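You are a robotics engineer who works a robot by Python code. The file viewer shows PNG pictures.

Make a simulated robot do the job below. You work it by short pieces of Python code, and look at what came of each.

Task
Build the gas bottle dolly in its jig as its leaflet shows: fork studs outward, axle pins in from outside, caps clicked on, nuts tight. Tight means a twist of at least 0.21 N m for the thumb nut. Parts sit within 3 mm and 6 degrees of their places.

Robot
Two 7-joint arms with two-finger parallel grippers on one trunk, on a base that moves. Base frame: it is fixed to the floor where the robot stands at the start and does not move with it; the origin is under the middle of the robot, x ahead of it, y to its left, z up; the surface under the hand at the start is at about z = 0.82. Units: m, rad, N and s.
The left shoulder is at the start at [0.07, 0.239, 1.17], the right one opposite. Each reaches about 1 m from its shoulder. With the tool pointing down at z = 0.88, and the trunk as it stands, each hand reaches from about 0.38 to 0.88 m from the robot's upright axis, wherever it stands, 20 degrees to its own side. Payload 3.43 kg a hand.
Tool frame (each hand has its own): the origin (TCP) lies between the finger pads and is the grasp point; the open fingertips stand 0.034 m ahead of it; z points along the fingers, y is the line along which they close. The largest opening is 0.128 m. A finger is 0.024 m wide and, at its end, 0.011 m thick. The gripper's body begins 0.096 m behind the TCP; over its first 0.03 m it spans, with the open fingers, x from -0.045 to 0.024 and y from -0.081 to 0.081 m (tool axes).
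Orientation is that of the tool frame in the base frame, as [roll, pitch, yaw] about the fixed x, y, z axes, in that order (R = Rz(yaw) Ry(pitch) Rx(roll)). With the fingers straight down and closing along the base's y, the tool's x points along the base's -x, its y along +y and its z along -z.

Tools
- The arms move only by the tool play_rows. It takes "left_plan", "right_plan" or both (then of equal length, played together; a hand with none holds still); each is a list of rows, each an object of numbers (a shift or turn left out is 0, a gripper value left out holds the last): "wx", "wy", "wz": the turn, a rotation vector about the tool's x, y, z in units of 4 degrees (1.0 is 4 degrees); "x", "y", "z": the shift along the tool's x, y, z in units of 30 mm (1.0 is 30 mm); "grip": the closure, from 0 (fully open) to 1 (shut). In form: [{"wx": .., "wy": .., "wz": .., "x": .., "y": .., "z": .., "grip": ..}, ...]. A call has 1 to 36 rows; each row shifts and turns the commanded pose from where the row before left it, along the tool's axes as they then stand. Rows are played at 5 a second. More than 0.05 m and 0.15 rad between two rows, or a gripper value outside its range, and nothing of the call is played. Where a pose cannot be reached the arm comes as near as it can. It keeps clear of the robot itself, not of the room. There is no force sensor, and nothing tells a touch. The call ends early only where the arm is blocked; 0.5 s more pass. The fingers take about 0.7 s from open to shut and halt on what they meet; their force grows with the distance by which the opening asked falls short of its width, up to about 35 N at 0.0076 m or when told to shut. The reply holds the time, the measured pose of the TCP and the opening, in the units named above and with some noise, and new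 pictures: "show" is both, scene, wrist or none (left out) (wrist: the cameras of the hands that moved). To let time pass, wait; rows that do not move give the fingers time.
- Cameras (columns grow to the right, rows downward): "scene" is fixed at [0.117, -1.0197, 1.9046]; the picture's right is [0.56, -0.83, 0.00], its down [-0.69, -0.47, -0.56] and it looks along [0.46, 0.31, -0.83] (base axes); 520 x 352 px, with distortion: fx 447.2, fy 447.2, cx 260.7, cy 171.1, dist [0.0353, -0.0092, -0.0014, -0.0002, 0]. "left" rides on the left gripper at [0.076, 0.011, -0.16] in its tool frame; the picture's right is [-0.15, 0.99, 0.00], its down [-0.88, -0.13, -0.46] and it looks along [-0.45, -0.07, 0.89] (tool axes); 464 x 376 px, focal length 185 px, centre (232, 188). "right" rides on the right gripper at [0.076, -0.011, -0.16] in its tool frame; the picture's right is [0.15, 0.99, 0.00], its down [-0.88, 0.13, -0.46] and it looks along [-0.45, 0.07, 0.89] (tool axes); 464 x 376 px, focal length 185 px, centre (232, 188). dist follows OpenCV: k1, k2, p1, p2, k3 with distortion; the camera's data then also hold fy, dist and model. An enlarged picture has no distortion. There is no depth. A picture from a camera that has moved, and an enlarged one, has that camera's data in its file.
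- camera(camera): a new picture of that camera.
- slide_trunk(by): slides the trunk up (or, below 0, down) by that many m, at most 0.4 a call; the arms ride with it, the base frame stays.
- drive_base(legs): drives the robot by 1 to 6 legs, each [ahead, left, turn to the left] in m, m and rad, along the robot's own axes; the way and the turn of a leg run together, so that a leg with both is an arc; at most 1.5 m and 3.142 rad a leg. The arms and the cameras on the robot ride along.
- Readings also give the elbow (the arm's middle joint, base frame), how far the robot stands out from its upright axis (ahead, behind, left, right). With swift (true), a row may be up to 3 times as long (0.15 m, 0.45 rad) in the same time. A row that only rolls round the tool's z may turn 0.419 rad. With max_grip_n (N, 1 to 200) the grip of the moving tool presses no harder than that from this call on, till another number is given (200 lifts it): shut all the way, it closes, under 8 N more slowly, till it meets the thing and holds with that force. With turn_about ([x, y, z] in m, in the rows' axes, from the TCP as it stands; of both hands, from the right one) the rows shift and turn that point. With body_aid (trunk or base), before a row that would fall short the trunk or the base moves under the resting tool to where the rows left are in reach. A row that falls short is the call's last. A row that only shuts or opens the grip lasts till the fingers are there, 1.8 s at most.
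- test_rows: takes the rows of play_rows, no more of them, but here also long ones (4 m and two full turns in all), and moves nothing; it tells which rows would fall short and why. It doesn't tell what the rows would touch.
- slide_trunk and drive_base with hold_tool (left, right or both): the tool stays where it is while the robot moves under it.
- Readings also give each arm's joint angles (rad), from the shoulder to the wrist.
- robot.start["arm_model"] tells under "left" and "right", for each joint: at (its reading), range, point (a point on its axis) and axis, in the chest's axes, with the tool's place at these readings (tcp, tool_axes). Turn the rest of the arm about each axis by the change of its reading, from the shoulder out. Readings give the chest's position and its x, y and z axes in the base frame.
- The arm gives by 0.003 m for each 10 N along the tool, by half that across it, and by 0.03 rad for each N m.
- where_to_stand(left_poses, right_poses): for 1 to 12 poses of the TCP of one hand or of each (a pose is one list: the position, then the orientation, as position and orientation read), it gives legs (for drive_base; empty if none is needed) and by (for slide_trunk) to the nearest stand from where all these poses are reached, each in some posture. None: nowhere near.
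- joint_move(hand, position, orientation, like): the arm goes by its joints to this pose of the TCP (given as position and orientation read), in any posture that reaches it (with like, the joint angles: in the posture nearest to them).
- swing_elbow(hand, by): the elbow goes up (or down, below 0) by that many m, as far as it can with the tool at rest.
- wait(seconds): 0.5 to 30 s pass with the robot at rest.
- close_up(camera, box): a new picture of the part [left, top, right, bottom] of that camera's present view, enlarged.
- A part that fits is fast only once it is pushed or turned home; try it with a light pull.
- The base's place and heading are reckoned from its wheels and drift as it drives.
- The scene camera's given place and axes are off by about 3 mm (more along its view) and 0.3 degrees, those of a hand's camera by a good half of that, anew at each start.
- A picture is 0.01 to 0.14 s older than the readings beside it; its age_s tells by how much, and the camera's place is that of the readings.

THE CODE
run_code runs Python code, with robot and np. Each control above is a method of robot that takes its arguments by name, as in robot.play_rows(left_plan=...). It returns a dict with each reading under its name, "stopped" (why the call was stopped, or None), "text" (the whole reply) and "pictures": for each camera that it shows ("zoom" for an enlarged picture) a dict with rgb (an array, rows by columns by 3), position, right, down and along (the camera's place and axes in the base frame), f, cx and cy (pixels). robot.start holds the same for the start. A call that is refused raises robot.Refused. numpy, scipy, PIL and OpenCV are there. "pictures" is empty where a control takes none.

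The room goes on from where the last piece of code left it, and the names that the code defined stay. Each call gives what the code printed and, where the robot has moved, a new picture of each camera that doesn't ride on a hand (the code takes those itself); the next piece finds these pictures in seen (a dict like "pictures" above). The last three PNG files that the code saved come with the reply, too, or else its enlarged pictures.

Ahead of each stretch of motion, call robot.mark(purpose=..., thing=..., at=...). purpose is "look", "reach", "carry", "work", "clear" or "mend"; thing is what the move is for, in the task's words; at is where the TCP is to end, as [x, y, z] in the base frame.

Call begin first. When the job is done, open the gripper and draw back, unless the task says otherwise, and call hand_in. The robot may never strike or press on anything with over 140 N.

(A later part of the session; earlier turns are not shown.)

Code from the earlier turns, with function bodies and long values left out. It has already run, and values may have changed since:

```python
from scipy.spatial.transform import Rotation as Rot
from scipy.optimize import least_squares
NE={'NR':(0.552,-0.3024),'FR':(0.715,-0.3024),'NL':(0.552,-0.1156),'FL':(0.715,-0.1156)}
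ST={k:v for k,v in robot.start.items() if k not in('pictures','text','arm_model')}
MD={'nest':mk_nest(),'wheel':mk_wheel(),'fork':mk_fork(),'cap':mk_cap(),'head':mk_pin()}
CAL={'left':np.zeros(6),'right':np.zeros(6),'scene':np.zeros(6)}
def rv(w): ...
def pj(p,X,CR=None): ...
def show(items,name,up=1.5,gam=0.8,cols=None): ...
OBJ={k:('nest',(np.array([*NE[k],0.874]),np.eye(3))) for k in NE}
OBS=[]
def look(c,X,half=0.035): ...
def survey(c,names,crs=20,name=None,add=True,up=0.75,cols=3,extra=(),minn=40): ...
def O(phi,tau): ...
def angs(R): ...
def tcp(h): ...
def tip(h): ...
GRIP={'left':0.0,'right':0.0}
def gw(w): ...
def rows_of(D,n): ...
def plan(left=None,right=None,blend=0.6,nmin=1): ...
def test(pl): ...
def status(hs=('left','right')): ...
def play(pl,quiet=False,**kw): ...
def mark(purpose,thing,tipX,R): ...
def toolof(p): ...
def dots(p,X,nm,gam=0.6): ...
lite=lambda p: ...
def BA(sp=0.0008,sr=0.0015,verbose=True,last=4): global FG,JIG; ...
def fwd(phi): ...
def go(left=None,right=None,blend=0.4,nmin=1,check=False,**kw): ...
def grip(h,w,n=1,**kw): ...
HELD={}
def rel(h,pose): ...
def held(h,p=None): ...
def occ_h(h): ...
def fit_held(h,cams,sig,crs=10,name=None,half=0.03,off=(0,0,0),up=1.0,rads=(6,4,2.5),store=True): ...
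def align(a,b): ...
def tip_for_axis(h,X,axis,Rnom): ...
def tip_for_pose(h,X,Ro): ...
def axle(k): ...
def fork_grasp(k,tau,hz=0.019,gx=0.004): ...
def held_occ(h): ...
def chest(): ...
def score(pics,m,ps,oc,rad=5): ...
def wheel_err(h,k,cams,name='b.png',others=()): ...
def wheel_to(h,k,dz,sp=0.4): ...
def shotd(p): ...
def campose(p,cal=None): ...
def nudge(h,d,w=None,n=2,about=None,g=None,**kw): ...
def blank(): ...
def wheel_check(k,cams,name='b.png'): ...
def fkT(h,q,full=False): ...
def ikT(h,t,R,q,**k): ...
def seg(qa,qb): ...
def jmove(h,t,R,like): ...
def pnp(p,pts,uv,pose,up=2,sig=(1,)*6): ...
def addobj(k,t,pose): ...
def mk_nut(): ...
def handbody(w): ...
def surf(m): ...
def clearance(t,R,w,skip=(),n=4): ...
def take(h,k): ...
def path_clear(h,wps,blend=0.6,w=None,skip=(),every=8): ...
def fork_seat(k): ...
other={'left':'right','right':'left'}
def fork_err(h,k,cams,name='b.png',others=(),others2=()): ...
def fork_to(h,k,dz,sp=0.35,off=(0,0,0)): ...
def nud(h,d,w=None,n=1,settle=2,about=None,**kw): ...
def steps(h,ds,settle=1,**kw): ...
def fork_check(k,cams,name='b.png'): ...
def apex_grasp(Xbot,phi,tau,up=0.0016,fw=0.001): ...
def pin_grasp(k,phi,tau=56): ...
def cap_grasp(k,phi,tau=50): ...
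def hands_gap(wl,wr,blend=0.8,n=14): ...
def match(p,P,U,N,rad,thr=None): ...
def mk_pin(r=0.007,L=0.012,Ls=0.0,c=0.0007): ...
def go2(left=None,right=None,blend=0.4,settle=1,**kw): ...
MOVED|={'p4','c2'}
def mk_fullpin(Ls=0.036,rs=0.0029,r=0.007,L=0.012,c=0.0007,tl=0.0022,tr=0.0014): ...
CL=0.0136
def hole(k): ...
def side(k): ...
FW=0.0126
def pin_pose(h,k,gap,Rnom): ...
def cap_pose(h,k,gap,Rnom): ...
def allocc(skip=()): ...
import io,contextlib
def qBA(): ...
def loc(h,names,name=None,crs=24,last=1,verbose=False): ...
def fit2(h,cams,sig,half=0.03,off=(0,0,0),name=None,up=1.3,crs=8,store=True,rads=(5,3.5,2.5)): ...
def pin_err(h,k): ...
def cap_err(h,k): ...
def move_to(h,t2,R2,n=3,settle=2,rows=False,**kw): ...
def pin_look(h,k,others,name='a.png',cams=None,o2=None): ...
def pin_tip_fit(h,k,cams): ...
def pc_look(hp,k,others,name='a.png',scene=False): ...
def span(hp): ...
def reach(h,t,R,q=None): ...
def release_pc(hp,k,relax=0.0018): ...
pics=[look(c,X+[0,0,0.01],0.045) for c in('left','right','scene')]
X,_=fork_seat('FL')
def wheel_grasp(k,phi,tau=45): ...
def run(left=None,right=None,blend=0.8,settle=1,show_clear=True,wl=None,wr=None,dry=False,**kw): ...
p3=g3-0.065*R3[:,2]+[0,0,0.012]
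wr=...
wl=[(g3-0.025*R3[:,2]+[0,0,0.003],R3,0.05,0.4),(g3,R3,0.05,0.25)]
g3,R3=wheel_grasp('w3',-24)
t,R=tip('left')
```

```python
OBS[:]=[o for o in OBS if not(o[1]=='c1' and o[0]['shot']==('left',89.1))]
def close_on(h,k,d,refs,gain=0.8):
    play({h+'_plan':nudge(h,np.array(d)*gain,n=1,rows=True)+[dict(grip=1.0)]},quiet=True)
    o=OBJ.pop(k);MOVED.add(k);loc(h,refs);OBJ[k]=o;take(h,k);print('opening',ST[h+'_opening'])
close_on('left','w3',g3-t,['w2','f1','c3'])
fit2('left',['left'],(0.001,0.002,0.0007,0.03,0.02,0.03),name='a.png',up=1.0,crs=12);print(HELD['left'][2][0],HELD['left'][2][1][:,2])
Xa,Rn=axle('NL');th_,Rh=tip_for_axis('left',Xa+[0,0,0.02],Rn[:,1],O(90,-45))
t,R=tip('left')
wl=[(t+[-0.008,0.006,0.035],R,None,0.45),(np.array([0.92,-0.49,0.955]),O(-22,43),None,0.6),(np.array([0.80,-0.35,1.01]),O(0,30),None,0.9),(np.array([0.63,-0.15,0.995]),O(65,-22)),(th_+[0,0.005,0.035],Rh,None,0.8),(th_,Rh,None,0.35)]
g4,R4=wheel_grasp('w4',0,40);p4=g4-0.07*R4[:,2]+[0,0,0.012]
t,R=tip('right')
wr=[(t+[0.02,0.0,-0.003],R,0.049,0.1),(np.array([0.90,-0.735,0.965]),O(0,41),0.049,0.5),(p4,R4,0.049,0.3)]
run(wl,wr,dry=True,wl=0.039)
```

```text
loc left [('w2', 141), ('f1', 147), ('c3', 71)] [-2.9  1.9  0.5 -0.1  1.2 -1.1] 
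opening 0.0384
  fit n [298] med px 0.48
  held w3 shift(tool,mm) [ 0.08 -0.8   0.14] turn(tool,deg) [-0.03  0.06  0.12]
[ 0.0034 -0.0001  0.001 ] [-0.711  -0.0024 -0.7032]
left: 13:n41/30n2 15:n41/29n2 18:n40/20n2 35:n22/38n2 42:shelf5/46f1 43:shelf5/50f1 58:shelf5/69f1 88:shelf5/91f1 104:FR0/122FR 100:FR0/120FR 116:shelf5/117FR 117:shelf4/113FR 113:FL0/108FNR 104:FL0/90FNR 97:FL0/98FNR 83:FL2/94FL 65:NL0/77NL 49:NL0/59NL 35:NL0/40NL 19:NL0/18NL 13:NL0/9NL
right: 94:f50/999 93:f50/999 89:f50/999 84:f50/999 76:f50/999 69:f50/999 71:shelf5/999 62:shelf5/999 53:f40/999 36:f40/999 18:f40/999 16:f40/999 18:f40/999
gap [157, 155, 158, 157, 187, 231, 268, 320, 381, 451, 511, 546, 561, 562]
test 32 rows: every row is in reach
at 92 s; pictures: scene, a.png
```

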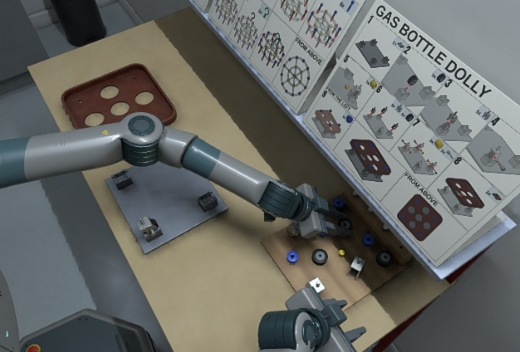

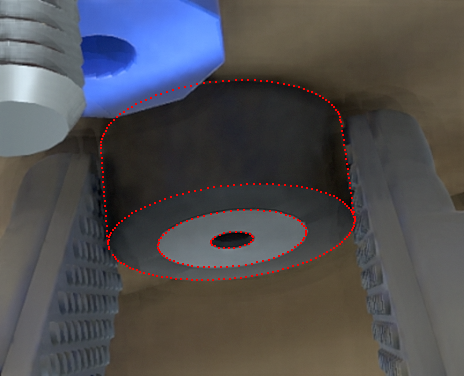

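```python
p4=p4+[0.008,-0.01,0.005]
wr=[(t+[0.02,0.0,-0.003],R,0.049,0.1),(np.array([0.91,-0.74,0.965]),O(0,41),0.049,0.5),(p4,R4,0.049,0.3)]
mark('carry','wheel',th_,Rh)
run(wl,wr,show_clear=False)
def wheel_look(h,k,others,cams,name='b.png'):
    loc(h,[k]+list(others))
    ps=fit2(h,cams,(0.0004,0.0003,0.0004,0.01,0.015,0.01),name=name,up=1.0,half=0.034)
    Xa,Rn=axle(k);print('wheel - seat mm',np.round((ps[0]-Xa)*1e3,2),'axis',ps[1][:,2]);return ps[0]-Xa
e=wheel_look('left','NL',['FL','NR','FR'],['left','scene'])
loc('right',['w4','f4','c3','p3'],name='a.png')
```

```text
gap [157, 155, 158, 157, 188, 234, 274, 328, 390, 460, 523, 558, 574, 575]
test 32 rows: every row is in reach
left tip [ 0.5515 -0.1126  0.8947] [ 90.37 -44.67   0.26] open 0.0383 q [ 1.11  1.54 -1.35  2.18 -1.02  0.92 -1.13] elb [0.28 0.28 1.16]
right tip [ 0.981  -0.6839  0.9095] [ 0.23 40.27 -0.11] open 0.0493 q [ 1.69  0.54 -1.96  1.29 -1.94  0.77 -2.22] elb [ 0.51 -0.85  1.21]
  loc left [('NL', 156), ('FL', 140), ('NR', 121), ('FR', 133)] [ 0.9 -1.3  0.5 -0.2 -0.1 -0.7] 
  fit n [307, 215] med px 0.72
  held w3 shift(tool,mm) [ 0.86  0.2  -1.69] turn(tool,deg) [-0.03  0.39  0.01]
wheel - seat mm [-1.2  -5.35 21.11] axis [-0.0027  1.     -0.0052]
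  loc right [('w4', 149), ('f4', 139), ('c3', 75)] [-0.7 -0.  -0.1 -0.2  0.6 -0.1]
at 100 s; pictures: scene, b.png, a.png
```

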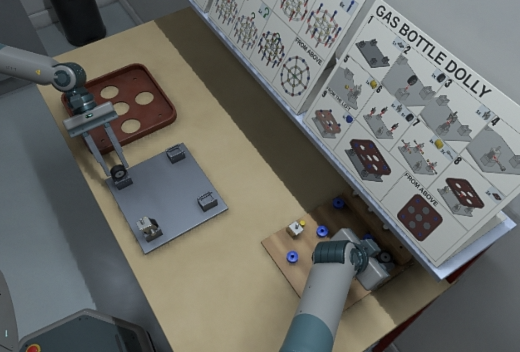

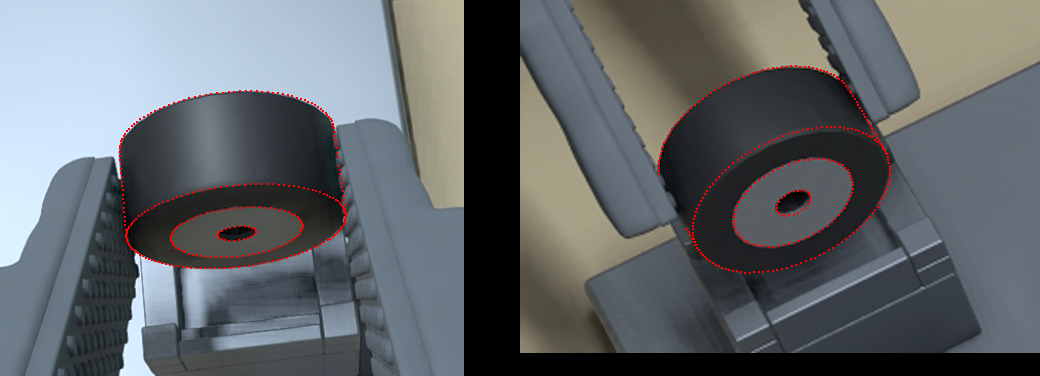

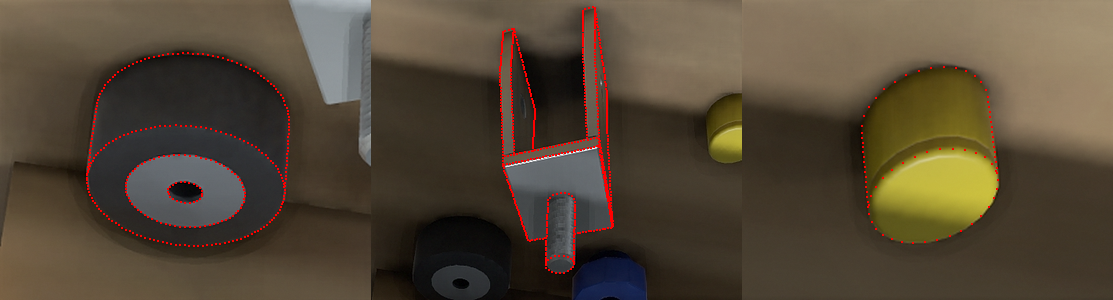

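```python
def wheel_pose(h,k,dz,off=(0,0,0)):
    Xa,Rn=axle(k);s=np.sign(held(h)[1][1,2]);return tip_for_axis(h,Xa+[0,0,dz]+np.array(off)*1e-3,Rn[:,1]*s,tip(h)[1])
def both(rl,rr,**kw):
    n=max(len(rl),len(rr));return play({'left_plan':rl+[{}]*(n-len(rl)),'right_plan':rr+[{}]*(n-len(rr))},quiet=True,**kw)
t2,R2=wheel_pose('left','NL',0.0085,(0,-0.3,0));rl=move_to('left',t2,R2,n=3,settle=2,rows=True)
g4,R4=wheel_grasp('w4',0,40)
wr=[(g4-0.035*R4[:,2]+[0,0,0.003],R4,0.049,0.3),(g4,R4,0.049,0.25)];path_clear('right',wr,skip=['w4'],every=14,blend=0.4)
rr=plan(right=wr,blend=0.4)['right_plan']+[{}]
mark('carry','wheel',t2,R2);both(rl,rr)
e=wheel_look('left','NL',['FL','NR'],['left','scene'],name=None)
loc('right',['w4','f4','c3','f5'],name='a.png')
g4,R4=wheel_grasp('w4',0,40);t,R=tip('right');print('to go',(g4-t)*1e3,angs(R))
```

```text
26:f41/999 26:f41/999 24:f41/999 21:f41/999 18:f41/999 15:f41/999 13:f41/999 12:f41/999 9:n30/999 8:n30/999 8:n30/999 8:n30/999 7:n31/999
  loc left [('NL', 121), ('FL', 135), ('NR', 124)] [ 0.4 -1.8  1.2 -1.9 -0.3 -0.5] 
  fit n [298, 257] med px 0.72
  held w3 shift(tool,mm) [ 0.07  0.04 -0.06] turn(tool,deg) [-0.07  0.07  0.08]
wheel - seat mm [-0.24 -0.86  8.79] axis [ 0.0002  1.     -0.0073]
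  loc right [('w4', 149), ('f4', 143), ('c3', 78)] [ 0.2  1.1 -0.9  0.2 -0.3  1.5] 
to go [ 0.983   0.7138 -1.1686] [ 0.17 39.73  0.18]
at 102 s; pictures: scene, a.png
```

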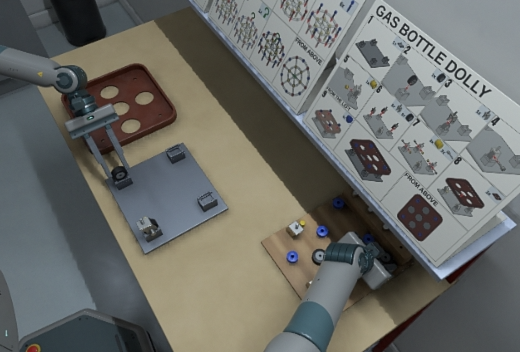

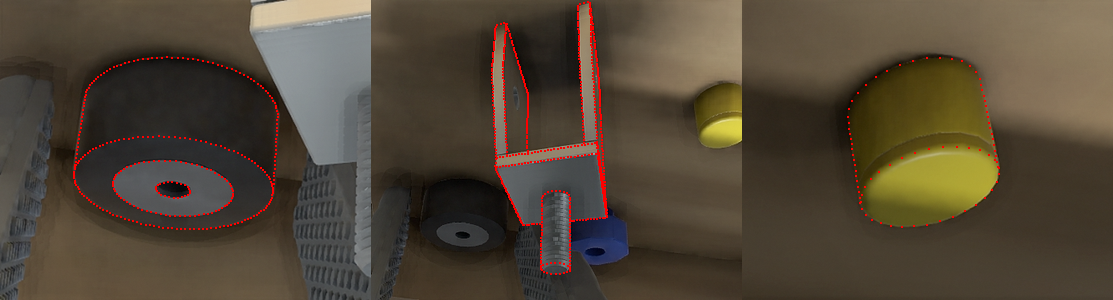

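```python
def steprows(h,ds):
    R=tcp(h)[1];return [dict(zip('xyz',map(float,R.T@np.array(d,float)*1e-3/0.03))) for d in ds]
rl=steprows('left',[(0.1,0.2,-3.2),(0.1,0.5,-1.2),(0,0.6,-0.9)])+[{}]
rr=nudge('right',(g4-t)*0.8,n=1,rows=True)+[{},dict(grip=1.0),dict(grip=1.0)]
both(rl,rr)
e=wheel_look('left','NL',['FL','NR'],['left','scene'],name='b.png')
o=OBJ.pop('w4');MOVED.add('w4');loc('right',['f4','c3']);OBJ['w4']=o;take('right','w4');print(ST['right_opening'])
fit2('right',['right'],(0.001,0.002,0.0007,0.03,0.02,0.03),name='a.png',up=1.0,crs=12);print(HELD['right'][2][0],HELD['right'][2][1][:,2])
```

```text
loc left [('NL', 176), ('FL', 136), ('NR', 174)] [-0.4 -2.   0.3 -2.7  1.4 -1. ] 
  fit n [301, 254] med px 0.64
  held w3 shift(tool,mm) [-0.02 -0.03  0.01] turn(tool,deg) [ 0.14 -0.02 -0.12]
wheel - seat mm [ 0.37 -0.33  6.21] axis [-0.0025  0.9999 -0.0155]
  loc right [('f4', 136), ('c3', 73)] [ 0.3  1.5  0.3  1.3 -0.3  0.3] 
0.0385
  fit n [303] med px 0.46
  held w4 shift(tool,mm) [0.17 1.13 0.01] turn(tool,deg) [-0.16  0.1  -0.07]
[0.0011 0.0006 0.001 ] [-0.6394  0.0019 -0.7689]
at 103 s; pictures: scene, b.png, a.png
```

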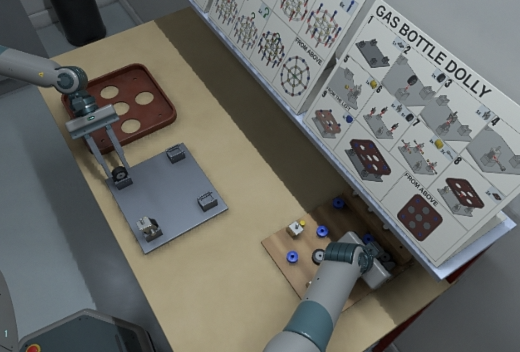

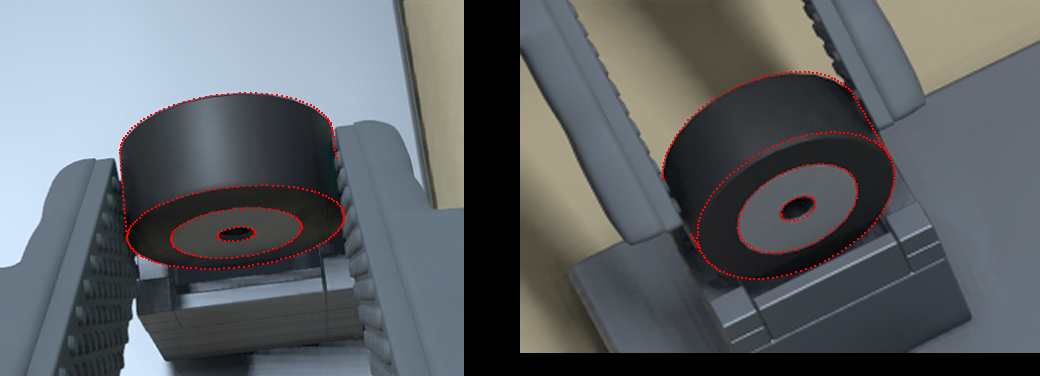

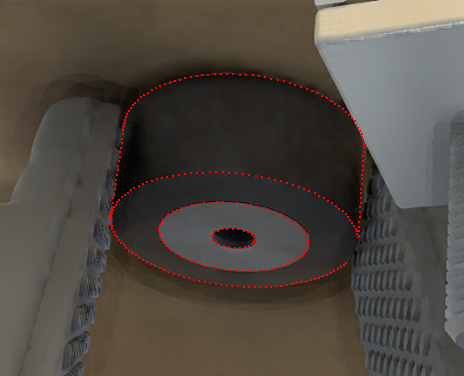

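```python
play({'left_plan':steprows('left',[(-0.2,0.8,1.0),(-0.1,0.6,-0.8)])+[{}]},quiet=True)
e=wheel_look('left','NL',['FL','NR'],['left','scene'],name=None);blank()
```

```text
loc left [('NL', 165), ('FL', 136), ('NR', 153)] [ 1.  -1.8 -0.6 -0.7 -0.8  0.1] 
  fit n [308, 255] med px 0.56
  held w3 shift(tool,mm) [-0.   -0.09  0.14] turn(tool,deg) [0.02 0.   0.02]
wheel - seat mm [-0.03  0.7   3.76] axis [-0.0032  0.9999 -0.0114]
at 104 s; pictures: scene, z.png
```

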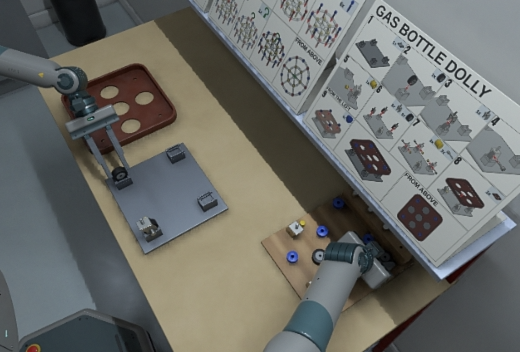

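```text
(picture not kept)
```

```python
def release_rows(h,w,d=(0,0,0)):
    r=steprows(h,[d])[0] if any(d) else None
    GRIP[h]=gw(w);return ([r] if r else [])+[dict(grip=gw(w))]
def wheel_seat(k):
    Xa,Rn=axle(k);return Xa,Rn@np.array([[1,0,0],[0,0,1.],[0,-1,0]])
Xa,Rn=axle('FR');th_,Rh=tip_for_axis('right',Xa+[0,0,0.02],-Rn[:,1],O(-90,-50))
t,R=tip('right')
wr=[(t+[-0.012,-0.004,0.032],R,None,0.4),(np.array([0.95,-0.725,0.945]),O(0,42),None,0.55),(np.array([0.85,-0.70,1.0]),O(-12,35),None,0.8),(np.array([0.74,-0.47,1.0]),O(-65,-20)),(th_+[0,-0.01,0.04],Rh,None,0.8),(th_,Rh,None,0.35)]
OBJ['WNL']=('wheel',wheel_seat('NL'));path_clear('right',wr,every=28,blend=0.8,w=0.039)
pl=plan(right=wr,blend=0.8);r=test(pl);assert 'every row' in r['text']
t,R=tip('left');rl=release_rows('left',0.055,(0,-0.4,-0.3));del HELD['left']
rl+=plan(left=[(t+[0,0.008,0.015],R,None,0.4),(t+[0.02,0.04,0.085],R,0.04,0.6)],blend=0.4)['left_plan']
mark('carry','wheel',th_,Rh)
both(rl,pl['right_plan']+[{}]);status()
loc('left',['NL','FL','NR']);wheel_check('NL',['left','scene'],name='a.png')
e=wheel_look('right','FR',['NR','FL','NL'],['right','left'],name='b.png')
```

```text
9:n31/4rack 11:rack2/5rack 15:n30/11rack 21:f41/19f4 23:f41/25f4 26:f40/38f4 43:shelf5/51f4 53:shelf5/74f4 66:shelf5/92f4 67:shelf5/95f4 62:shelf4/92f5 56:shelf4/90f5 58:shelf4/89f5 56:shelf4/89f1 60:shelf4/95f1 62:shelf4/106f1 68:shelf4/101f1 74:shelf4/81FR 92:shelf4/67FR 58:FR0/54FR 33:FR2/36FR 19:FR0/17FR 15:FR0/9FR
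test 31 rows: every row is in reach
left tip [ 0.5728 -0.0646  0.9594] [ 90.3  -44.26   0.22] open 0.0405 q [ 1.18  1.58 -1.23  2.07 -0.89  1.14 -1.16] elb [0.27 0.28 1.17]
right tip [ 0.7184 -0.2987  0.8959] [-90.1  -49.85   0.05] open 0.0385 q [ 1.5   0.39 -1.74  1.61 -1.07  0.64 -0.77] elb [ 0.55 -0.79  1.14]
  loc left [('NL', 144), ('FL', 136), ('NR', 125)] [ 0.1 -2.   0.6 -1.8 -1.   0.1] 
  fit n [208, 232] med px 0.57
wheel NL - seat [-0.69  0.35  0.74] axis [ 0.0053  1.     -0.0073]
  loc right [('FR', 145), ('NR', 127), ('FL', 133), ('NL', 124)] [-0.8  1.1 -0.6 -0.7 -0.9  2.1] 
  fit n [303, 270] med px 0.63
  held w4 shift(tool,mm) [ 0.71 -0.15 -1.34] turn(tool,deg) [ 0.22  0.53 -0.11]
wheel - seat mm [ 0.32 -0.55 19.5 ] axis [ 0.0066 -1.     -0.0016]
at 111 s; pictures: scene, a.png, b.png
```

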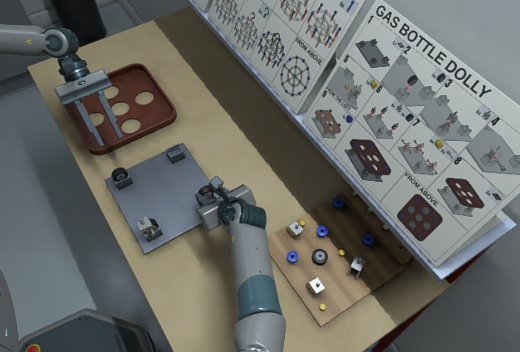

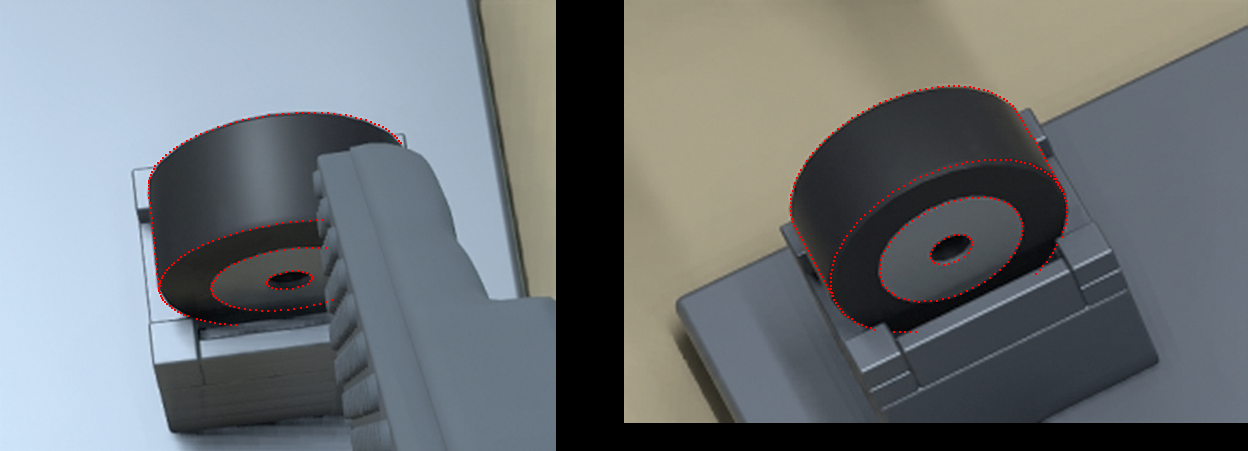

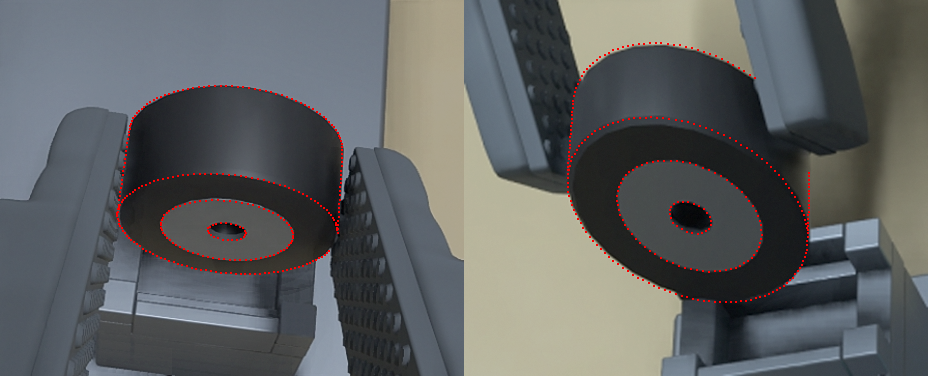

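```python
loc('left',['FR','NL','FL'])
t2,R2=wheel_pose('right','FR',0.008,(0,-0.2,0));mark('carry','wheel',t2,R2)
move_to('right',t2,R2,n=3,settle=1,quiet=True)
loc('left',['FR','NL','FL'])
e=wheel_look('right','FR',['NR','FL'],['right','left'],name=None);blank()
```

```text
loc left [('FR', 131), ('NL', 143), ('FL', 139)] [ 0.2 -2.1  0.7 -1.3 -0.8  0.2] 
  loc left [('FR', 127), ('NL', 144), ('FL', 139)] [ 0.1 -2.   0.6 -1.4 -0.9  0.6] 
  loc right [('FR', 148), ('NR', 124), ('FL', 138)] [-0.5  0.   0.1 -0.3 -0.1  1.1] 
  fit n [302, 278] med px 0.62
  held w4 shift(tool,mm) [ 0.03 -0.06 -0.17] turn(tool,deg) [-0.08 -0.1   0.04]
wheel - seat mm [-1.23 -0.27  8.9 ] axis [-0.0035 -1.      0.0011]
at 111 s; pictures: scene, z.png
```

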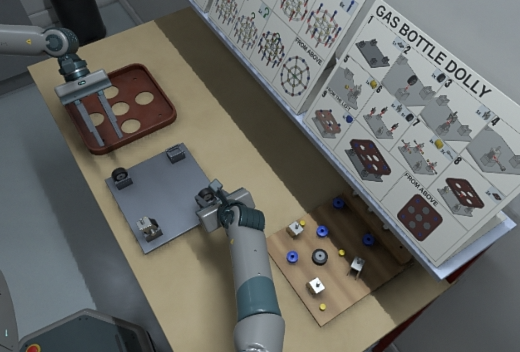

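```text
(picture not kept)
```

```python
play({'right_plan':steprows('right',[(0.8,0.1,-3.2),(0.2,0.0,-2.4)])+[{}]},quiet=True)
loc('left',['FR','NL','FL'])
e=wheel_look('right','FR',['NR','FL'],['right','left'],name=None);blank()
```

```text
loc left [('FR', 158), ('NL', 144), ('FL', 138)] [ 0.1 -1.9  0.5 -1.4 -1.   0.6] 
  loc right [('FR', 123), ('NR', 127), ('FL', 136)] [-1.2  0.2  0.3  0.5  0.9  0.4] 
  fit n [300, 253] med px 0.62
  held w4 shift(tool,mm) [-0.02 -0.04  0.24] turn(tool,deg) [ 0.06 -0.02 -0.04]
wheel - seat mm [ 0.12 -0.26  3.23] axis [-0.0021 -1.      0.0005]
at 112 s; pictures: scene, z.png
```

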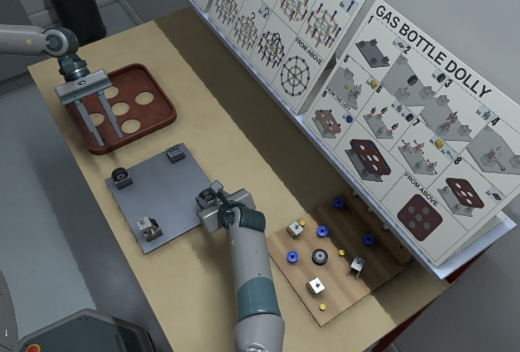

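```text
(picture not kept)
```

```python
t,R=tip('right');rr=release_rows('right',0.055);del HELD['right'];OBJ['WFR']=('wheel',wheel_seat('FR'))
mark('clear','wheel',t+[0,-0.03,0.06],R)
play({'right_plan':rr+plan(right=[(t+[0,-0.008,0.015],R,None,0.4),(t+[0,-0.035,0.06],R,0.05,0.7)],blend=0.4)['right_plan']},quiet=True)
loc('right',['FR','NR','FL']);loc('left',['FR','NL','FL']);wheel_check('FR',['right','left'],name=None)
gL,RL=fork_grasp('f1',22,0.024,0.004);pL=gL+[-0.003,0.055,0.032]
gR,RR=fork_grasp('f4',35,0.024,0.008);pR=gR-0.055*fwd(27)+[0,0,0.05]
print(gL,angs(RL),gR,angs(RR),clearance(gL,RL,0.036,['f1']),clearance(gR,RR,0.036,['f4']))
wl=[(np.array([0.63,-0.13,1.0]),O(150,-12),0.04),(np.array([0.74,-0.29,0.99]),O(228,15),0.038),(np.array([0.815,-0.40,0.925]),O(272,22),0.038,0.7),(pL,RL,0.038,0.4)]
wr=[(np.array([0.72,-0.47,1.0]),O(-70,-25),0.04),(np.array([0.77,-0.68,1.01]),O(-5,18),0.04),(pR+[-0.04,-0.03,0.045],RR,0.04,0.7),(pR,RR,0.04,0.4)]
run(wl,wr,dry=True);blank()
```

```text
loc right [('FR', 122), ('NR', 131), ('FL', 136)] [-1.6  0.2  0.4 -0.8  1.4  1.5] 
  loc left [('FR', 153), ('NL', 145), ('FL', 138)] [ 0.3 -1.9  0.7 -1.3 -0.8  0. ] 
  fit n [284, 265] med px 0.74
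wheel FR - seat [-0.59 -0.41  0.35] axis [-0.0113  0.9999  0.0099]
[ 0.8672 -0.4919  0.8525] [-85.93  22.    -0.  ] [ 0.9361 -0.6594  0.8525] [26.55 35.    0.  ] [(5.6, 'c1', 0), (16.6, 'shelf', 8), (19.4, 'n2', 0), (23.1, 'n1', 2)] [(17.6, 'c3', 0), (32.0, 'w2', 1), (39.6, 'f5', 4), (45.3, 'n3', 0)]
left: 69:WNL0/999 69:WNL0/999 66:WNL0/999 64:WNL0/999 65:WNL0/999 69:WNL0/999 78:WNL0/999 87:WNL0/999 94:WNL0/999 95:WNL2/999 97:WNL2/999 82:shelf6/999 64:shelf6/999 53:shelf6/999 50:shelf6/999 41:shelf4/999 36:shelf4/999 33:shelf4/999 33:shelf4/999 18:shelf4/999 16:shelf4/999 20:shelf8/999
right: 47:WFR0/999 55:WFR0/999 98:WFR0/999 81:shelf4/999 76:shelf4/999 74:shelf4/999 76:shelf4/999 85:shelf4/999 97:shelf4/999 107:shelf5/999 120:shelf5/999 104:f50/999 85:f50/999 65:f50/999 44:f50/999 29:f50/999 24:f51/999 26:f51/999
gap [261, 274, 319, 319, 284, 261, 250, 250, 267, 275, 281, 251, 212, 199]
test 35 rows: every row is in reach
at 114 s; pictures: scene, z.png
```

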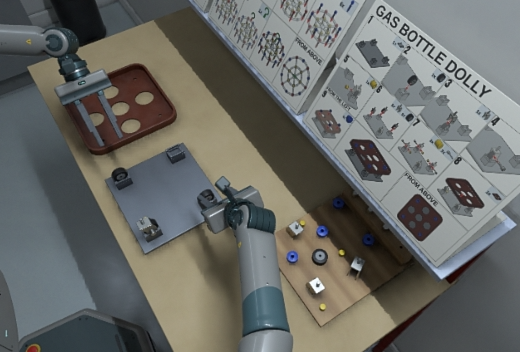

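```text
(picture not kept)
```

```python
sL=np.array([0.835,-0.42,0.888]);sR=pR+[0.005,-0.012,0.02]
wl=[(np.array([0.63,-0.13,1.0]),O(150,-12),0.04),(np.array([0.73,-0.29,0.99]),O(228,15),0.038),(np.array([0.795,-0.39,0.925]),O(270,22),0.038,0.7),(sL,RL,0.038,0.4)]
wr=[(np.array([0.72,-0.47,1.0]),O(-70,-25),0.04),(np.array([0.77,-0.68,1.01]),O(-5,18),0.04),(sR+[-0.04,-0.025,0.04],RR,0.04,0.7),(sR,RR,0.04,0.4)]
mark('reach','fork',sL,RL)
run(wl,wr)
loc('left',['f1','w2','c1','f5'],name='a.png');loc('right',['f4','w2','c3','f5'],name='b.png')
```

```text
left: 69:WNL0/999 69:WNL0/999 66:WNL0/999 64:WNL0/999 65:WNL0/999 69:WNL0/999 78:WNL0/999 87:WNL0/999 93:WNL0/999 93:WNL2/999 96:WNL2/999 89:shelf6/999 71:shelf6/999 59:shelf6/999 59:shelf4/999 51:shelf4/999 39:WFR2/999 46:shelf4/999 47:shelf4/999 33:shelf4/999 20:shelf4/999 22:shelf4/999
right: 47:WFR0/999 55:WFR0/999 98:WFR0/999 81:shelf4/999 76:shelf4/999 74:shelf4/999 76:shelf4/999 85:shelf4/999 97:shelf4/999 107:shelf5/999 119:shelf5/999 108:f50/999 90:shelf5/999 74:f50/999 56:f50/999 39:f50/999 36:f51/999 37:f51/999
gap [261, 274, 320, 323, 287, 266, 257, 251, 266, 284, 290, 277, 238, 226]
test 34 rows: every row is in reach
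left tip [ 0.8377 -0.4185  0.8916] [-85.72  22.28  -0.08] open 0.0383 q [ 1.44  0.39 -1.4   1.32 -1.53  1.31  2.63] elb [ 0.62 -0.05  1.12]
right tip [ 0.8941 -0.6961  0.9212] [26.37 35.18  0.42] open 0.0407 q [ 1.65  0.77 -1.75  1.47 -1.61  0.84 -2.96] elb [ 0.46 -0.93  1.19]
  loc left [('f1', 173), ('w2', 138), ('f5', 124)] [-0.4 -0.   0.1  0.7 -0.4 -1.4] worst [(46.0, (('left', 122.4), 'f5')), (29.4, (('scene', 3.4), 'FR')), (21.7, (('right', 6.8), 'tip'))] cost 948.7 prior 194.7 258
  loc right [('f4', 140), ('w2', 154), ('c3', 67), ('f5', 138)] [ 1.   1.1 -0.3  0.2  0.   1.2] worst [(46.5, (('left', 122.4), 'f5')), (29.8, (('scene', 3.4), 'FR')), (21.0, (('right', 6.8), 'tip'))] cost 962.5 prior 196.3 262
at 122 s; pictures: scene, a.png, b.png
```

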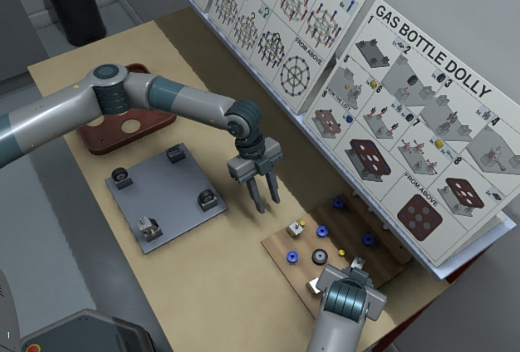

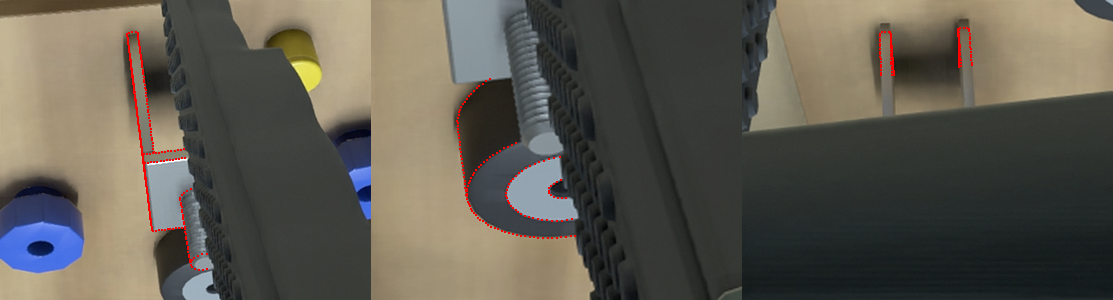

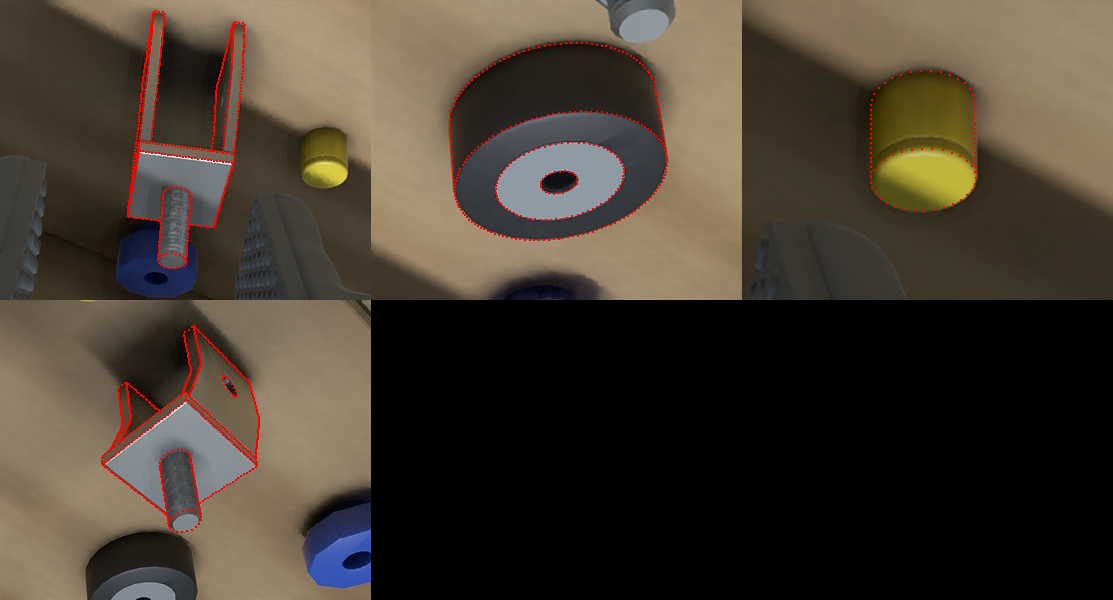

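```python
OBS[:]=[o for o in OBS if not(o[1]=='f5' and o[0]['shot']==('left',122.4))];qBA()
def resid_shift(o):
    p,k,P,Q,N=o;X,R=OBJ[k][1]
    f=lambda d:((pj(p,P@R.T+X+[d[0],d[1],0])-Q)*N).sum(1)
    return np.round(least_squares(f,[0,0],x_scale=1e-3).x*1e3,2)
print('old',[(o[1],resid_shift(o)) for o in OBS if o[0]['cam']=='scene' and o[1] in NE])
with contextlib.redirect_stdout(io.StringIO()):new=survey('scene',['NR','FR','NL','FL'],crs=6,add=False)
print('new',[(o[1],resid_shift(o)) for o in new])
gL,RL=fork_grasp('f1',22,0.024,0.004);gR,RR=fork_grasp('f4',35,0.024,0.008)
wl=[(gL+[-0.004,0.05,0.016],RL,0.038,0.3),(gL+[-0.001,0.02,0.004],RL,0.038,0.25),(gL,RL,0.038,0.22)]
wr=[(gR-0.045*RR[:,2],RR,0.04,0.3),(gR,RR,0.038,0.25)]
path_clear('left',wl,every=14,blend=0.4);path_clear('right',wr,every=14,blend=0.4);test(plan(wl,wr,0.4));blank()
```

```text
old [('NR', array([-0.06, -0.28])), ('FR', array([ 0.33, -0.51])), ('NL', array([-0.19,  0.39])), ('FL', array([0.17, 0.05]))]
new [('NR', array([-0.03, -0.41])), ('FR', array([ 0.41, -0.67])), ('NL', array([-0.58,  0.1 ])), ('FL', array([0.35, 0.14]))]
22:shelf4/999 23:shelf4/999 23:shelf4/999 27:shelf4/999 28:shelf8/999 24:shelf8/999 20:f10/999 14:f10/999 9:f10/999 6:f12/999 6:f12/999 6:f12/999 6:f12/999 6:f12/999 5:c10/999
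39:f51/999 39:f51/999 40:f51/999 39:f40/999 30:f40/999 22:f40/999 15:f40/999 15:f42/999 7:f42/999 6:f42/999 6:f42/999 6:f42/999 6:f42/999 6:f42/999
test 10 rows: every row is in reach
at 122 s; pictures: scene, z.png
```

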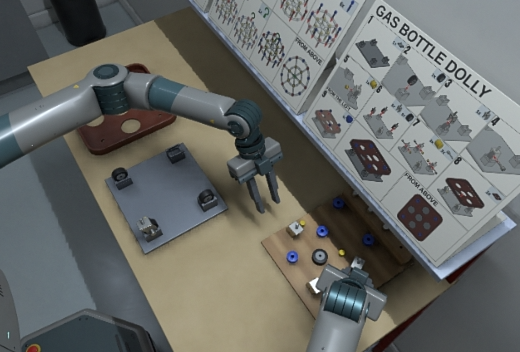

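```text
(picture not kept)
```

```python
mark('reach','fork',gL,RL)
go2(wl,wr)
loc('left',['f1','c1','w2'],name='a.png');loc('right',['f4','w2','c3','f5'])
gL,RL=fork_grasp('f1',22,0.024,0.004);gR,RR=fork_grasp('f4',35,0.024,0.008)
dd={}
for h,g in(('left',gL),('right',gR)):
    t,R=tip(h);dd[h]=g-t;print(h,'to go',R.T@(g-t)*1e3,angs(R))
```

```text
left tip [ 0.8669 -0.4903  0.8525] [-85.75  21.81   0.24] open 0.0383 q [ 1.42  0.18 -1.43  1.03 -1.56  1.27  2.55] elb [ 0.63 -0.14  1.1 ]
right tip [ 0.9345 -0.6601  0.8516] [26.83 35.48 -0.07] open 0.0376 q [ 1.53  0.64 -1.75  1.3  -1.64  0.75 -2.99] elb [ 0.5  -0.88  1.14]
  loc left [('f1', 126), ('c1', 56), ('w2', 124)] [-1.8 -0.   0.  -0.5  1.  -0.8] 
  loc right [('f4', 121), ('w2', 144), ('f5', 132)] [ 1.   1.4  0.7 -0.2 -1.   1.8] worst [(30.6, (('scene', 3.4), 'FR')), (22.0, (('right', 6.8), 'tip')), (20.2, (('right', 3.4), 'FR'))] cost 957.1 prior 200.8 267
left to go [-1.5374  1.8148  0.7621] [-85.75  21.83   0.2 ]
right to go [-1.0206 -0.5485  0.9591] [26.88 35.53 -0.11]
at 125 s; pictures: scene, a.png
```

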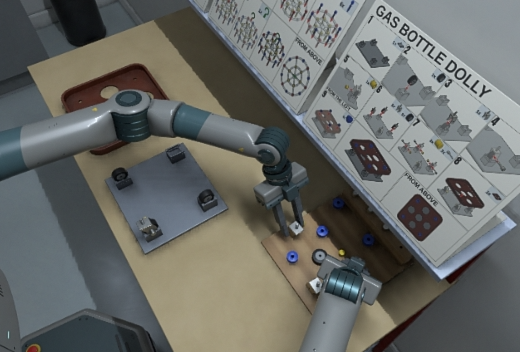

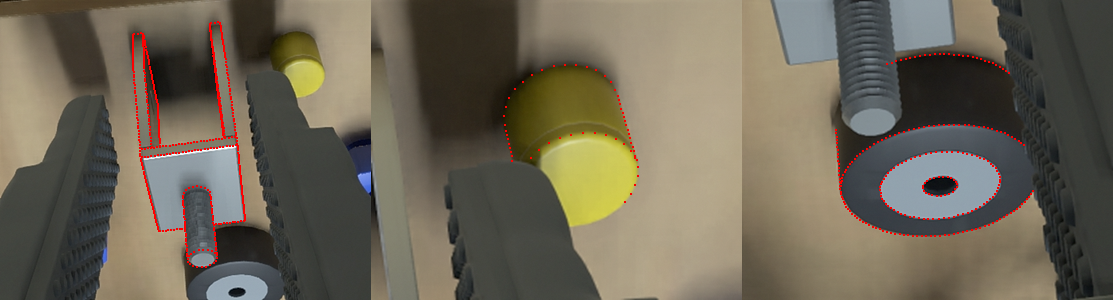

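```python
rows={h:nudge(h,tip(h)[1][:,1]*(tip(h)[1][:,1]@dd[h])*0.8,n=1,rows=True)+[dict(grip=1.0)] for h in dd}
both(rows['left'],rows['right'])
oo={k:OBJ.pop(k) for k in('f1','f4')};MOVED|={'f1','f4'}
OBJ['tmp1'],OBJ['tmp2']=oo['f1'],oo['f4']
loc('left',['c1','w2']);loc('right',['w2','c3','f5']);del OBJ['tmp1'],OBJ['tmp2'];OBJ.update(oo)
take('left','f1');take('right','f4');print(ST['left_opening'],ST['right_opening'])
for h,nm in(('left','a.png'),('right','b.png')):
    fit2(h,[h],(0.001,0.002,0.0007,0.02,0.01,0.02),half=0.04,off=(0.005,0,0.03),crs=14,name=nm,up=0.9);print(HELD[h][2][0])
Xs,Rs=fork_seat('NL');th_,Rh=tip_for_pose('left',Xs+[0,0,0.05],Rs);print(th_,angs(Rh))
t,R=tip('left')
wl=[(t+[-0.002,0.01,0.018],R,None,0.35),(t+[-0.02,0.06,0.035],R,None,0.45),(np.array([0.785,-0.385,0.965]),O(268,22),None,0.65),(np.array([0.70,-0.25,1.01]),O(235,20),None,0.9),(th_+[0.02,-0.01,0.055],Rh,None,0.8),(th_,Rh,None,0.35)]
t,R=tip('right')
wr=[(t+[-0.005,-0.003,0.025],R,None,0.3),(np.array([0.885,-0.715,0.935]),R,None,0.3),(np.array([0.82,-0.72,0.995]),O(15,35),None,0.3)]
run(wl,wr,dry=True,wl=0.025,wr=0.025)
```

```text
loc left [('c1', 49), ('w2', 200)] [ 0.3  0.6  0.1 -0.7 -0.   1.2] worst [(30.4, (('scene', 3.4), 'FR')), (21.9, (('right', 6.8), 'tip')), (20.2, (('right', 3.4), 'FR'))] cost 960.5 prior 201.7 269
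  loc right [('w2', 140), ('c3', 39), ('f5', 134)] [ 1.6  0.4 -0.5 -0.2 -0.8 -0.1] 
0.0246 0.0248
  fit n [442] med px 0.50
  held f1 shift(tool,mm) [-0.03  0.8  -0.23] turn(tool,deg) [ 0.33 -0.2   0.14]
[ 0.0107 -0.0005  0.0226]
  fit n [453] med px 0.68
  held f4 shift(tool,mm) [-0.08  0.41 -0.58] turn(tool,deg) [-0.45 -0.37 -0.28]
[0.0196 0.0007 0.0158]
[ 0.5521 -0.1092  0.9381] [-179.51   21.59    0.35]
left: 7:c10/13c1 11:c10/13c1 18:shelf8/16c1 26:shelf4/34c1 12:shelf4/60c1 33:shelf4/76FR 53:shelf4/64WFR 60:shelf4/62WFR 72:shelf4/72WFR 83:shelf6/84WFR 88:shelf6/86WFR 95:shelf6/82FNR 104:WFR0/88FNR 101:FNR0/82WNL 98:WNL0/73WNL 81:WNL0/58WNL 58:WNL0/36WNL 39:WNL0/18WNL 36:WNL0/15WNL
right: 19:c30/28c3 22:c30/28c3 37:c30/32c3 44:shelf8/44c3 43:f51/54f5 40:f51/44f5 45:f50/37f5 47:f50/48f5 48:f50/60f5 62:f50/55f5 78:shelf5/69f5 88:shelf5/78f5
gap [123, 129, 161, 205, 233, 290, 359, 395, 414, 435, 457, 465, 468, 470]
test 28 rows: every row is in reach
at 126 s; pictures: scene, a.png, b.png
```

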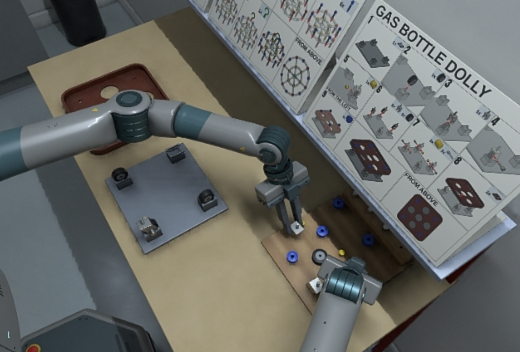

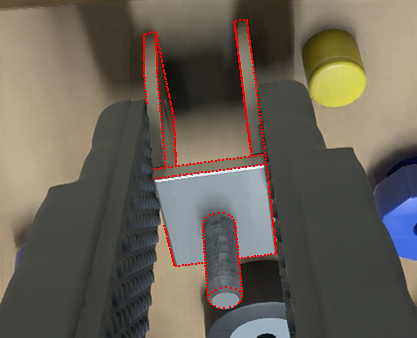

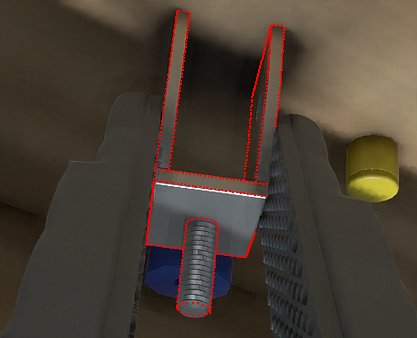

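```python
status();print({h:HELD[h][0] for h in HELD},ST['clock'])
t,R=tip('left')
wl=[(t+[-0.002,0.01,0.018],R,None,0.35),(t+[-0.03,0.05,0.026],R,None,0.45),(t+[-0.075,0.075,0.05],R,None,0.55),(np.array([0.765,-0.385,0.98]),O(266,22),None,0.65),(np.array([0.69,-0.25,1.01]),O(235,20),None,0.9),(th_+[0.02,-0.01,0.055],Rh,None,0.8),(th_,Rh,None,0.35)]
mark('carry','fork',th_,Rh)
ok=run(wl,wr,wl=0.025,wr=0.025)
def fork_look(h,k,others,cams,name='b.png',others2=None):
    loc(h,[k]+list(others))
    if other[h] in cams:loc(other[h],[k]+list(others2 or others))
    ps=fit2(h,cams,(0.0004,0.0003,0.0004,0.008,0.01,0.008),name=name,up=1.1,half=0.042,off=(0.003,0,0.016),crs=10)
    Xs,Rs=fork_seat(k);print('fork - seat mm',np.round((ps[0]-Xs)*1e3,2),'turn deg',np.round(np.degrees(Rot.from_matrix(ps[1]@Rs.T).as_rotvec()),2))
    if not name:blank()
    return ps[0]-Xs
if ok:e=fork_look('left','NL',['NR','FL'],['left','scene'])
```

```text
left tip [ 0.8683 -0.4894  0.8537] [-85.72  21.8    0.1 ] open 0.0246 q [ 1.42  0.18 -1.42  1.01 -1.56  1.27  2.53] elb [ 0.63 -0.14  1.11]
right tip [ 0.9349 -0.6604  0.8532] [26.95 35.42 -0.07] open 0.0248 q [ 1.53  0.63 -1.75  1.3  -1.64  0.75 -3.  ] elb [ 0.5  -0.88  1.14]
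{'left': 'f1', 'right': 'f4'} 126.0
left: 7:c10/13c1 11:c10/13c1 20:shelf8/18c1 32:shelf4/37c1 27:shelf4/65c1 51:shelf4/85FR 67:shelf4/69FR 70:shelf4/63WFR 75:shelf4/71WFR 85:shelf4/81WFR 92:shelf6/87WFR 94:shelf6/82FNR 94:WFR0/74FNR 106:WNL0/88WNL 102:WNL0/78WNL 93:WNL0/69WNL 72:WNL0/50WNL 49:WNL0/28WNL 36:WNL0/16WNL
right: 19:c30/28c3 22:c30/28c3 37:c30/32c3 44:shelf8/44c3 43:f51/54f5 40:f51/44f5 45:f50/37f5 47:f50/48f5 48:f50/60f5 62:f50/55f5 78:shelf5/69f5 88:shelf5/78f5
gap [123, 129, 161, 200, 232, 268, 347, 392, 411, 431, 454, 465, 468, 470]
test 29 rows: every row is in reach
left tip [ 0.5545 -0.1094  0.9375] [-179.5    21.82    0.45] open 0.0246 q [ 1.53  1.04 -1.47  2.08 -1.2   1.78  1.19] elb [0.47 0.19 1.17]
right tip [ 0.82   -0.7194  0.9961] [14.77 34.89 -0.09] open 0.0248 q [ 1.8   0.92 -1.77  1.79 -1.78  1.   -2.54] elb [ 0.4  -0.97  1.23]
  loc left [('NL', 150), ('NR', 127)] [-0.6 -2.   0.1 -1.6  0.5  0.4] worst [(30.2, (('scene', 3.4), 'FR')), (20.4, (('right', 3.4), 'FR')), (20.2, (('right', 6.8), 'tip'))] cost 978.9 prior 208.7 274
  fit n [465, 232] med px 0.62
  held f1 shift(tool,mm) [ 0.22  0.17 -0.86] turn(tool,deg) [-0.23 -0.37  0.08]
fork - seat mm [ 2.16 -2.71 50.2 ] turn deg [-0.44  0.62  0.04]
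at 133 s; pictures: scene, b.png
```

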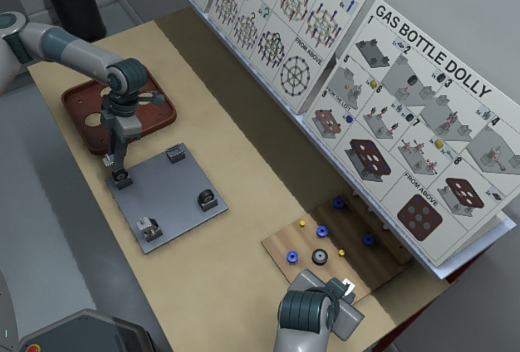

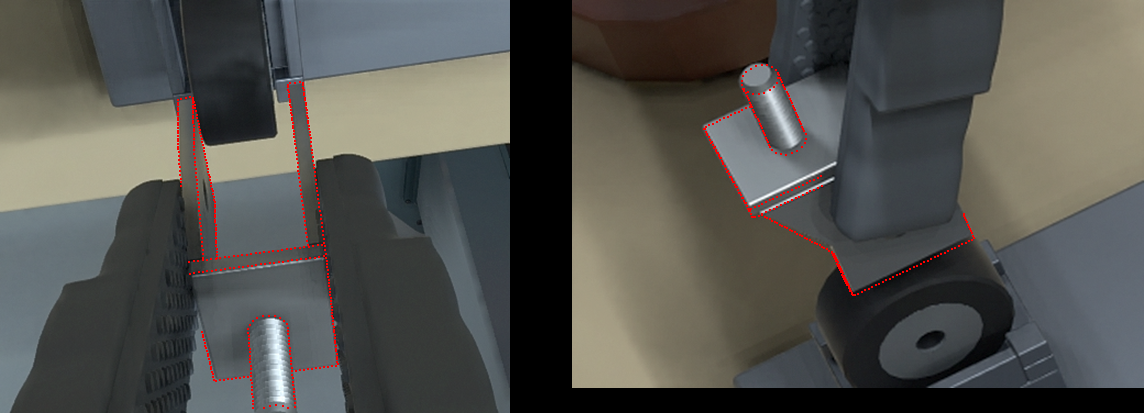

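```python
SCN=np.zeros(3)
def campose(p,cal=None):
    c=CAL[p['cam']];C,R=p['C0']+p['R0']@c[:3],p['R0']@rv(c[3:])
    if p['cam']!='scene':
        d=shotd(p);C=C+d[:3];R=rv(d[3:])@R
    else:C=C-SCN
    return C,R
def scene_at(k):
    SCN[:]=0
    if k:SCN[:2]=np.mean([resid_shift(o) for o in OBS if o[0]['cam']=='scene' and o[1]==k],0)*1e-3
_fl=fork_look
def fork_look(h,k,others,cams,name='b.png',others2=None):
    loc(h,[k]+list(others))
    if other[h] in cams:loc(other[h],[k]+list(others2 or others))
    scene_at(k)
    ps=fit2(h,cams,(0.0004,0.0003,0.0004,0.008,0.01,0.008),name=name,up=1.1,half=0.042,off=(0.003,0,0.016),crs=10)
    Xs,Rs=fork_seat(k);print('fork - seat mm',np.round((ps[0]-Xs)*1e3,2),'turn deg',np.round(np.degrees(Rot.from_matrix(ps[1]@Rs.T).as_rotvec()),2))
    if not name:blank()
    return ps[0]-Xs
def fork_pose(h,k,dz,off=(0,0,0)):
    Xs,Rs=fork_seat(k);return tip_for_pose(h,Xs+[0,0,dz]+np.array(off)*1e-3,Rs)
t2,R2=fork_pose('left','NL',0.0365,(0.2,0,0));mark('carry','fork',t2,R2)
move_to('left',t2,R2,n=3,settle=2,quiet=True)
e=fork_look('left','NL',['NR'],['left','scene'],name=None)
```

```text
loc left [('NL', 135), ('NR', 126)] [ 1.4 -2.7  2.  -3.3 -0.3  1.6] worst [(31.1, (('scene', 3.4), 'FR')), (20.6, (('right', 3.4), 'FR')), (18.1, (('right', 6.8), 'tip'))] cost 999.3 prior 219.2 276
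  fit n [398, 295] med px 0.67
  held f1 shift(tool,mm) [-0.1  -0.03 -0.34] turn(tool,deg) [ 0.08 -0.01 -0.06]
fork - seat mm [-0.78  0.17 37.07] turn deg [ 0.33 -0.28 -0.41]
at 134 s; pictures: scene, z.png
```

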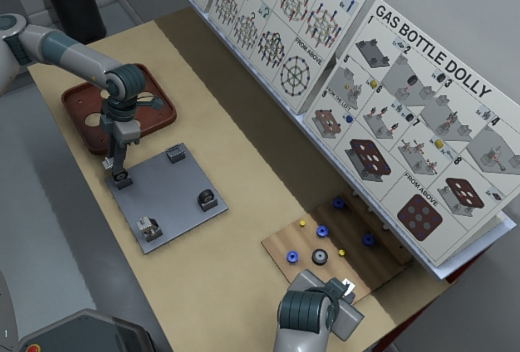

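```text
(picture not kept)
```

```python
nud('left',[0.0003,0.0,-0.0285],np.radians([-0.2,0.2,0.3]),n=5,about=held('left')[0],settle=2,quiet=True)
e=fork_look('left','NL',['NR'],['left','scene'],name='b.png')
```

```text
loc left [('NL', 125), ('NR', 125)] [-1.5 -3.  -0.1 -1.   0.8  1.7] worst [(31.1, (('scene', 3.4), 'FR')), (20.9, (('right', 3.4), 'FR')), (17.6, (('right', 6.8), 'tip'))] cost 1017.4 prior 228.3 278
  fit n [431, 307] med px 0.70
  held f1 shift(tool,mm) [-0.05  0.18 -0.14] turn(tool,deg) [-0.03 -0.    0.09]
fork - seat mm [ 0.18 -0.8   8.93] turn deg [-0.12  0.1   0.07]
at 136 s; pictures: scene, b.png
```

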